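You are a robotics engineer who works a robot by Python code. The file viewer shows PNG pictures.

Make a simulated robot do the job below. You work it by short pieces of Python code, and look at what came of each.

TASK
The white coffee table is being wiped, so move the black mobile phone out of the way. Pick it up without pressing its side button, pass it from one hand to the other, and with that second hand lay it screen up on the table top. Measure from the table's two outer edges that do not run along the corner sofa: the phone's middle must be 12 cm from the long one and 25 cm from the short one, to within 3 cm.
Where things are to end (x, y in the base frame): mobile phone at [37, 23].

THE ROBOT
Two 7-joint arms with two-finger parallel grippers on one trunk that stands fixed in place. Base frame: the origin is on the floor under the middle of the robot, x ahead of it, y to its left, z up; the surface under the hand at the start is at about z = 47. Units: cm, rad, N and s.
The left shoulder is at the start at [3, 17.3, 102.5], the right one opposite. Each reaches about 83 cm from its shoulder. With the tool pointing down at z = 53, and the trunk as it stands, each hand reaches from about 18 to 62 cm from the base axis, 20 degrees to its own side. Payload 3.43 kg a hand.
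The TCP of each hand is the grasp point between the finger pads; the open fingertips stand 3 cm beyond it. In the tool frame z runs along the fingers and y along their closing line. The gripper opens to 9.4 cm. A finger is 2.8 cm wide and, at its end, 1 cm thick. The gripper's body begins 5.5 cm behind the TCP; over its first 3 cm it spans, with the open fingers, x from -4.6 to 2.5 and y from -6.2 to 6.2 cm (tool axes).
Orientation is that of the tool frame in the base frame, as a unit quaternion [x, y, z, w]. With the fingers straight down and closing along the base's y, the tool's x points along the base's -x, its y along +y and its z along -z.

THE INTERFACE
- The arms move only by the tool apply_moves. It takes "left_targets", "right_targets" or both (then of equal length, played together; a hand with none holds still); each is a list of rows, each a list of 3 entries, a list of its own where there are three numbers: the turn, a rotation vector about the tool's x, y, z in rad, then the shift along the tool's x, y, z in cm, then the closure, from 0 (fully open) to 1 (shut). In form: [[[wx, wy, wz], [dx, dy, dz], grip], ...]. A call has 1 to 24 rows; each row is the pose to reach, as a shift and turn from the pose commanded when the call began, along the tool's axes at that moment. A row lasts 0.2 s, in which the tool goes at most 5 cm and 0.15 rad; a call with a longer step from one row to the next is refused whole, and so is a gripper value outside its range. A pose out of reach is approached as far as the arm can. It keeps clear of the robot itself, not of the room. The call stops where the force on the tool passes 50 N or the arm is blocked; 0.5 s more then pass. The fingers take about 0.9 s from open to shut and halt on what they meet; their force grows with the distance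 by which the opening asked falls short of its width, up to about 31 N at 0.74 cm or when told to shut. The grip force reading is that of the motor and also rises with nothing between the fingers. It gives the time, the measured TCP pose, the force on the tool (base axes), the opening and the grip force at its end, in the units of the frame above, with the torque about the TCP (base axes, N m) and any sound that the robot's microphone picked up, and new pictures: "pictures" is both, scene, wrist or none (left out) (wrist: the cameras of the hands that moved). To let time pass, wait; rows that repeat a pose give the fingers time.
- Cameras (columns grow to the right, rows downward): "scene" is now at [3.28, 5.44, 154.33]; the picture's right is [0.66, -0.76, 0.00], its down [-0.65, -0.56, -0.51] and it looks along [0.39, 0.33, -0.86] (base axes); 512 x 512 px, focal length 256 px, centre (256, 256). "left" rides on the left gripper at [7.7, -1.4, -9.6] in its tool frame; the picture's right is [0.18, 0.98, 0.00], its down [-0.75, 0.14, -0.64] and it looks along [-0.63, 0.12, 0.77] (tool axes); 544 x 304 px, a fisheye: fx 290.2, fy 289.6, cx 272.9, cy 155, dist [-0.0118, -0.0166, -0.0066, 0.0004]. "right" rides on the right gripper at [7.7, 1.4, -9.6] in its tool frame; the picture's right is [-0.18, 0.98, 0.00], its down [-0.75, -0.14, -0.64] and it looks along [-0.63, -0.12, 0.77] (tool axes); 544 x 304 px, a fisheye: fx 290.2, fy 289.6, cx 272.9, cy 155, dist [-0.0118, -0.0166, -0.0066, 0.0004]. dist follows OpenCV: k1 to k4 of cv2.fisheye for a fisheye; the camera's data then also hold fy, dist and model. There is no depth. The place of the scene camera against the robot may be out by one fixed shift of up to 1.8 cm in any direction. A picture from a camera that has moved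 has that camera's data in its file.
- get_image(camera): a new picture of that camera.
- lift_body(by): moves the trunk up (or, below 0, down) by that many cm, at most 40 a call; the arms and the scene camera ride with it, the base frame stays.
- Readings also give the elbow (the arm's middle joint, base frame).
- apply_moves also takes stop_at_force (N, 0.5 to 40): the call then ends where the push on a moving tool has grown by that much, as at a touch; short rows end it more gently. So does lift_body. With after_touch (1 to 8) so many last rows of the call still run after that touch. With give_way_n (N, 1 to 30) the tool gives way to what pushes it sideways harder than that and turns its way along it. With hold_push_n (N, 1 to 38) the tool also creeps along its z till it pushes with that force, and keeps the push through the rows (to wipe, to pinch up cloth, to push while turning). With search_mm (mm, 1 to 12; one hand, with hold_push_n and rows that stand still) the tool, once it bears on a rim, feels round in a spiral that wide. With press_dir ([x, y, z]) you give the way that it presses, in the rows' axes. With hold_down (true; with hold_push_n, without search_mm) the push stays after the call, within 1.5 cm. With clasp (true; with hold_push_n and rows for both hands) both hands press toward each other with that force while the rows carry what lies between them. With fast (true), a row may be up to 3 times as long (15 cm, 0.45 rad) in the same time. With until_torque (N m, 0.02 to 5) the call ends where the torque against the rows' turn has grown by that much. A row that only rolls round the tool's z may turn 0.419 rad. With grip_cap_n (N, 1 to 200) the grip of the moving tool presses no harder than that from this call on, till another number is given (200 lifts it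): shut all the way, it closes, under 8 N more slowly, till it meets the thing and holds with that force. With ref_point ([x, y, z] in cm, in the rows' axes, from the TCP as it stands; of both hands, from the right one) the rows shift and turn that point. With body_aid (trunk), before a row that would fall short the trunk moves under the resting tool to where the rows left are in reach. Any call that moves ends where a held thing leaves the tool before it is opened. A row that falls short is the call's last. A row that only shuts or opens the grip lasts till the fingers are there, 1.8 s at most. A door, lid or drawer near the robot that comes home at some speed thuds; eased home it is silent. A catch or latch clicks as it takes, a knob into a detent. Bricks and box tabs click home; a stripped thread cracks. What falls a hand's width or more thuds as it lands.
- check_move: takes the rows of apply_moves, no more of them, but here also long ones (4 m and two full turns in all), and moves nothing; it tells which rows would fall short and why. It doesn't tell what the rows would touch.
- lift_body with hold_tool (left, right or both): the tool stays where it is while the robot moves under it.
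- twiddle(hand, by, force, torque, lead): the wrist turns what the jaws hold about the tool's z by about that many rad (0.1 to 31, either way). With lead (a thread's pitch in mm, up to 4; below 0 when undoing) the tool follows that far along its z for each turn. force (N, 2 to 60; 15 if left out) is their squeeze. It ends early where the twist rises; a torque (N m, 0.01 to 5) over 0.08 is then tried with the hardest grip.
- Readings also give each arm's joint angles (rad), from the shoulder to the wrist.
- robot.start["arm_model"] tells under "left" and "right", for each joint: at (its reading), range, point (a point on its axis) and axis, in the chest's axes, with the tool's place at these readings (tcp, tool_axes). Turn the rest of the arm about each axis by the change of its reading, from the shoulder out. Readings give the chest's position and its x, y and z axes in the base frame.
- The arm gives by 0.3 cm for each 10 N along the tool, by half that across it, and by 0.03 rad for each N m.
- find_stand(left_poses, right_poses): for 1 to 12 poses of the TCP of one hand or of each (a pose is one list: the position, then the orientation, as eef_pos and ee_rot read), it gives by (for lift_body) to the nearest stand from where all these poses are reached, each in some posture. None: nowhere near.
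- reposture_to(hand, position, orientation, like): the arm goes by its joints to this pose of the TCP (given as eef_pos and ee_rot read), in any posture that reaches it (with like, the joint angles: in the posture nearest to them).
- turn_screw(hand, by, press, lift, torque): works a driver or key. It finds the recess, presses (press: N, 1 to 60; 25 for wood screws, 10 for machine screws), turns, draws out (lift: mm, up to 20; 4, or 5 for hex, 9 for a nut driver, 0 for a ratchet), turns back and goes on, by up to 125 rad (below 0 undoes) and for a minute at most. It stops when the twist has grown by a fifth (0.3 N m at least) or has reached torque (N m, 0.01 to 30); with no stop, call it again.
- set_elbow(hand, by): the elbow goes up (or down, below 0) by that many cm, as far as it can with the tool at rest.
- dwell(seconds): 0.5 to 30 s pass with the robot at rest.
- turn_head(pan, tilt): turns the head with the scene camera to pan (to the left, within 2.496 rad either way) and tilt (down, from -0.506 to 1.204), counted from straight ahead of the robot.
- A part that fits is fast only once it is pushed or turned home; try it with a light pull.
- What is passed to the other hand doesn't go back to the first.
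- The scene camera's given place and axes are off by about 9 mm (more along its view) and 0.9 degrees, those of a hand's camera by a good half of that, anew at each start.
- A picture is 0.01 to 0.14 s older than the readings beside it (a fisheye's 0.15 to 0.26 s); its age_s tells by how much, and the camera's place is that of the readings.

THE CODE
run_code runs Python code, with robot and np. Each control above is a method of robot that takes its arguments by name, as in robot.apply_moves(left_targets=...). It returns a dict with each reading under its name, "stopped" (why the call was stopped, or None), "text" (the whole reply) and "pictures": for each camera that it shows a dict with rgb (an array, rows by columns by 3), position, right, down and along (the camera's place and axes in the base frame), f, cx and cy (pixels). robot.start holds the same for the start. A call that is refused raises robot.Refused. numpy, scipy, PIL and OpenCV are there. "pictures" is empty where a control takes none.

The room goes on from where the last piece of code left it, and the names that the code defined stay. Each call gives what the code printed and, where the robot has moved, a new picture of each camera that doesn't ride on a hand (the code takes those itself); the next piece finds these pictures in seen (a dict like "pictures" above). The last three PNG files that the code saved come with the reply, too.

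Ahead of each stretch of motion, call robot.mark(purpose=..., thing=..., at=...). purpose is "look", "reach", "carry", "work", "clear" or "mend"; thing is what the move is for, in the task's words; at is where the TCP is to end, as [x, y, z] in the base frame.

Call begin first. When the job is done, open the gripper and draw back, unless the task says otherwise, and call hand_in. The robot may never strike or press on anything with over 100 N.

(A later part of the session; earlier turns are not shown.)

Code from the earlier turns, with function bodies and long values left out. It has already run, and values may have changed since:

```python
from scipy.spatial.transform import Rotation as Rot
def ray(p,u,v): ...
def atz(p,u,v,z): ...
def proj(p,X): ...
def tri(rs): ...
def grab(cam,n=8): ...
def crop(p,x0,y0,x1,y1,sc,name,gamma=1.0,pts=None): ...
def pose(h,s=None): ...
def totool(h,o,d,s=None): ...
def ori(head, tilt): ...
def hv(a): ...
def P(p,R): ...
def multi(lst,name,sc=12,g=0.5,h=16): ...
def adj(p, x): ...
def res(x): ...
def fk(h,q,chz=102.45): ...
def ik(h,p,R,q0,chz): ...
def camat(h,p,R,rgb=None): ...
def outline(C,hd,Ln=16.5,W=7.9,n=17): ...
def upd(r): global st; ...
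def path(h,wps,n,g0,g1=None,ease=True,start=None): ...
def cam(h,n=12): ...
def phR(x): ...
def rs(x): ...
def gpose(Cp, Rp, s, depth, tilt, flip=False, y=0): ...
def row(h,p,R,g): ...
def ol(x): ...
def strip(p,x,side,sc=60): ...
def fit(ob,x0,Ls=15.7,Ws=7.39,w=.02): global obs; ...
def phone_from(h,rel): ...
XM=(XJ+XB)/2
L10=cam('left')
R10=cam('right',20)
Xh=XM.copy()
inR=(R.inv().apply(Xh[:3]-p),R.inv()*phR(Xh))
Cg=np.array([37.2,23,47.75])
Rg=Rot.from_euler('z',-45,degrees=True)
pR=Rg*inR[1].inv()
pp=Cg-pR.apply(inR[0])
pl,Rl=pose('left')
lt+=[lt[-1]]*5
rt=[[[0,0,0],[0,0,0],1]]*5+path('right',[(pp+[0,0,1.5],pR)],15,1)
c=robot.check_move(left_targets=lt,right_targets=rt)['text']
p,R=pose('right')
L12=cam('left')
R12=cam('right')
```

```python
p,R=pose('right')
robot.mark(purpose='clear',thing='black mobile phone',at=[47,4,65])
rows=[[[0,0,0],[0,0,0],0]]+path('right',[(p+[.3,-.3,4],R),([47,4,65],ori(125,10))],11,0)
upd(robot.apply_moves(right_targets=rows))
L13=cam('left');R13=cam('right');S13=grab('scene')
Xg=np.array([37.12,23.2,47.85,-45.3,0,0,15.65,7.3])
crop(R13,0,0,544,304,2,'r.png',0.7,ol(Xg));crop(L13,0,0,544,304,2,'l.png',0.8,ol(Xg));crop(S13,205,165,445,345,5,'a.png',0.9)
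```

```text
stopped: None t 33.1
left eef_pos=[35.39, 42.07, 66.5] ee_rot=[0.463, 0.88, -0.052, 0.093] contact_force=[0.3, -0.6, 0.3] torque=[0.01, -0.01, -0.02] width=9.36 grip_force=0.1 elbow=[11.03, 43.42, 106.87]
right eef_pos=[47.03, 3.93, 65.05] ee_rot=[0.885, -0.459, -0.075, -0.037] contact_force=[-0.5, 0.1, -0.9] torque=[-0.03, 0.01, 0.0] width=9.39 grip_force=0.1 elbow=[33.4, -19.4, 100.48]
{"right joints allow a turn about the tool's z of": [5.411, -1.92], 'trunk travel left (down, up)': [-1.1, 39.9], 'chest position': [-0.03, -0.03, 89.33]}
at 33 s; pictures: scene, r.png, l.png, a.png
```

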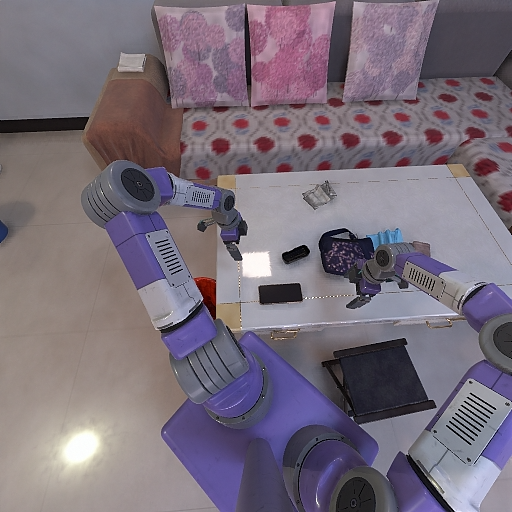

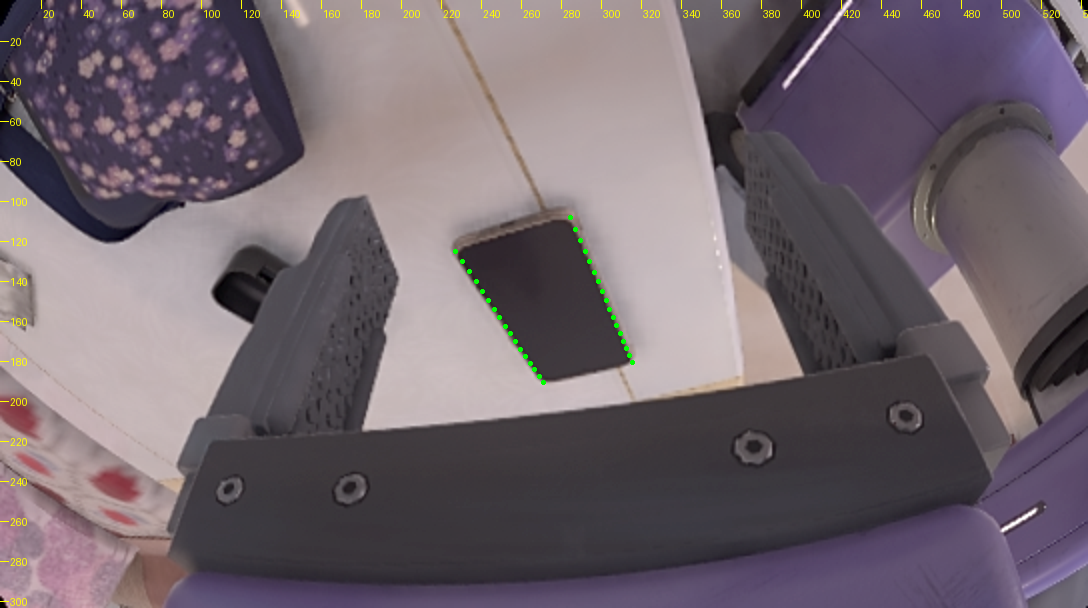

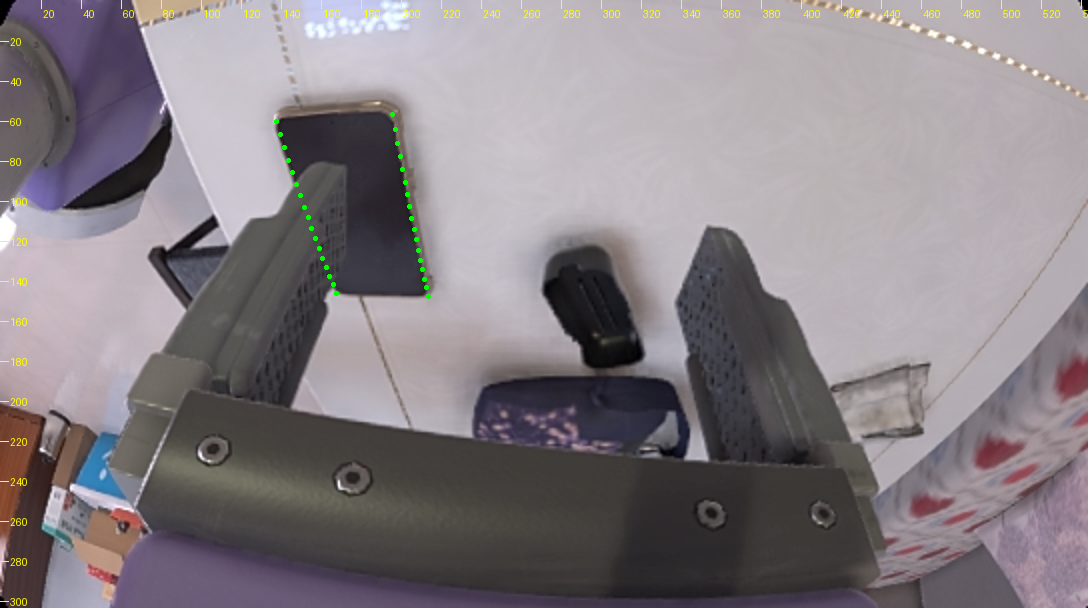

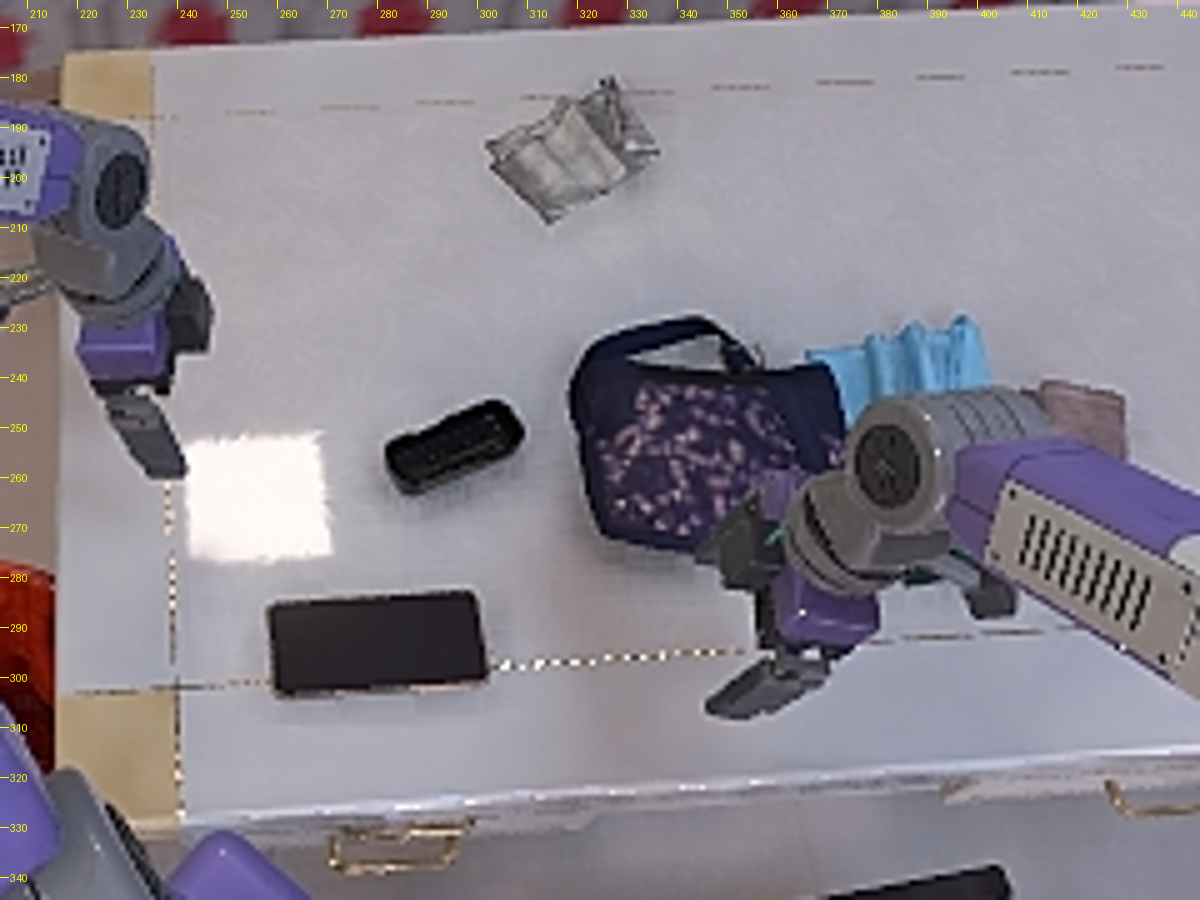

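```python
def dl(c,a,b):
    d=(b-a)[:2];d/=np.linalg.norm(d);e=(c-a)[:2];return abs(d[0]*e[1]-d[1]*e[0])
c=np.mean([atz(S13,u,v,47.85) for u,v in[(258,285),(299.5,282.3),(302,301),(259.3,304)]],0)
print(c,'long',dl(c,atz(S13,243,329.5,47),atz(S13,430,316,47)),'short',dl(c,atz(S13,217,177,47),atz(S13,215.3,312,47)))
print('right cam long',dl(Xg[:3],atz(R13,339,15,47),atz(R13,371,180,47)),'short (start left cam)',14.7-(Xg[1]-Xg[0])/2**.5)
```

```text
[38.565 23.796 47.85 ] long 12.942534224725609 short 25.125609378762007
right cam long 12.290620222358351 short (start left cam) 24.54292639411674
at 33 s; pictures: none, as the robot has not moved
```

Request:
hand_in()

```text
Handed in.
```

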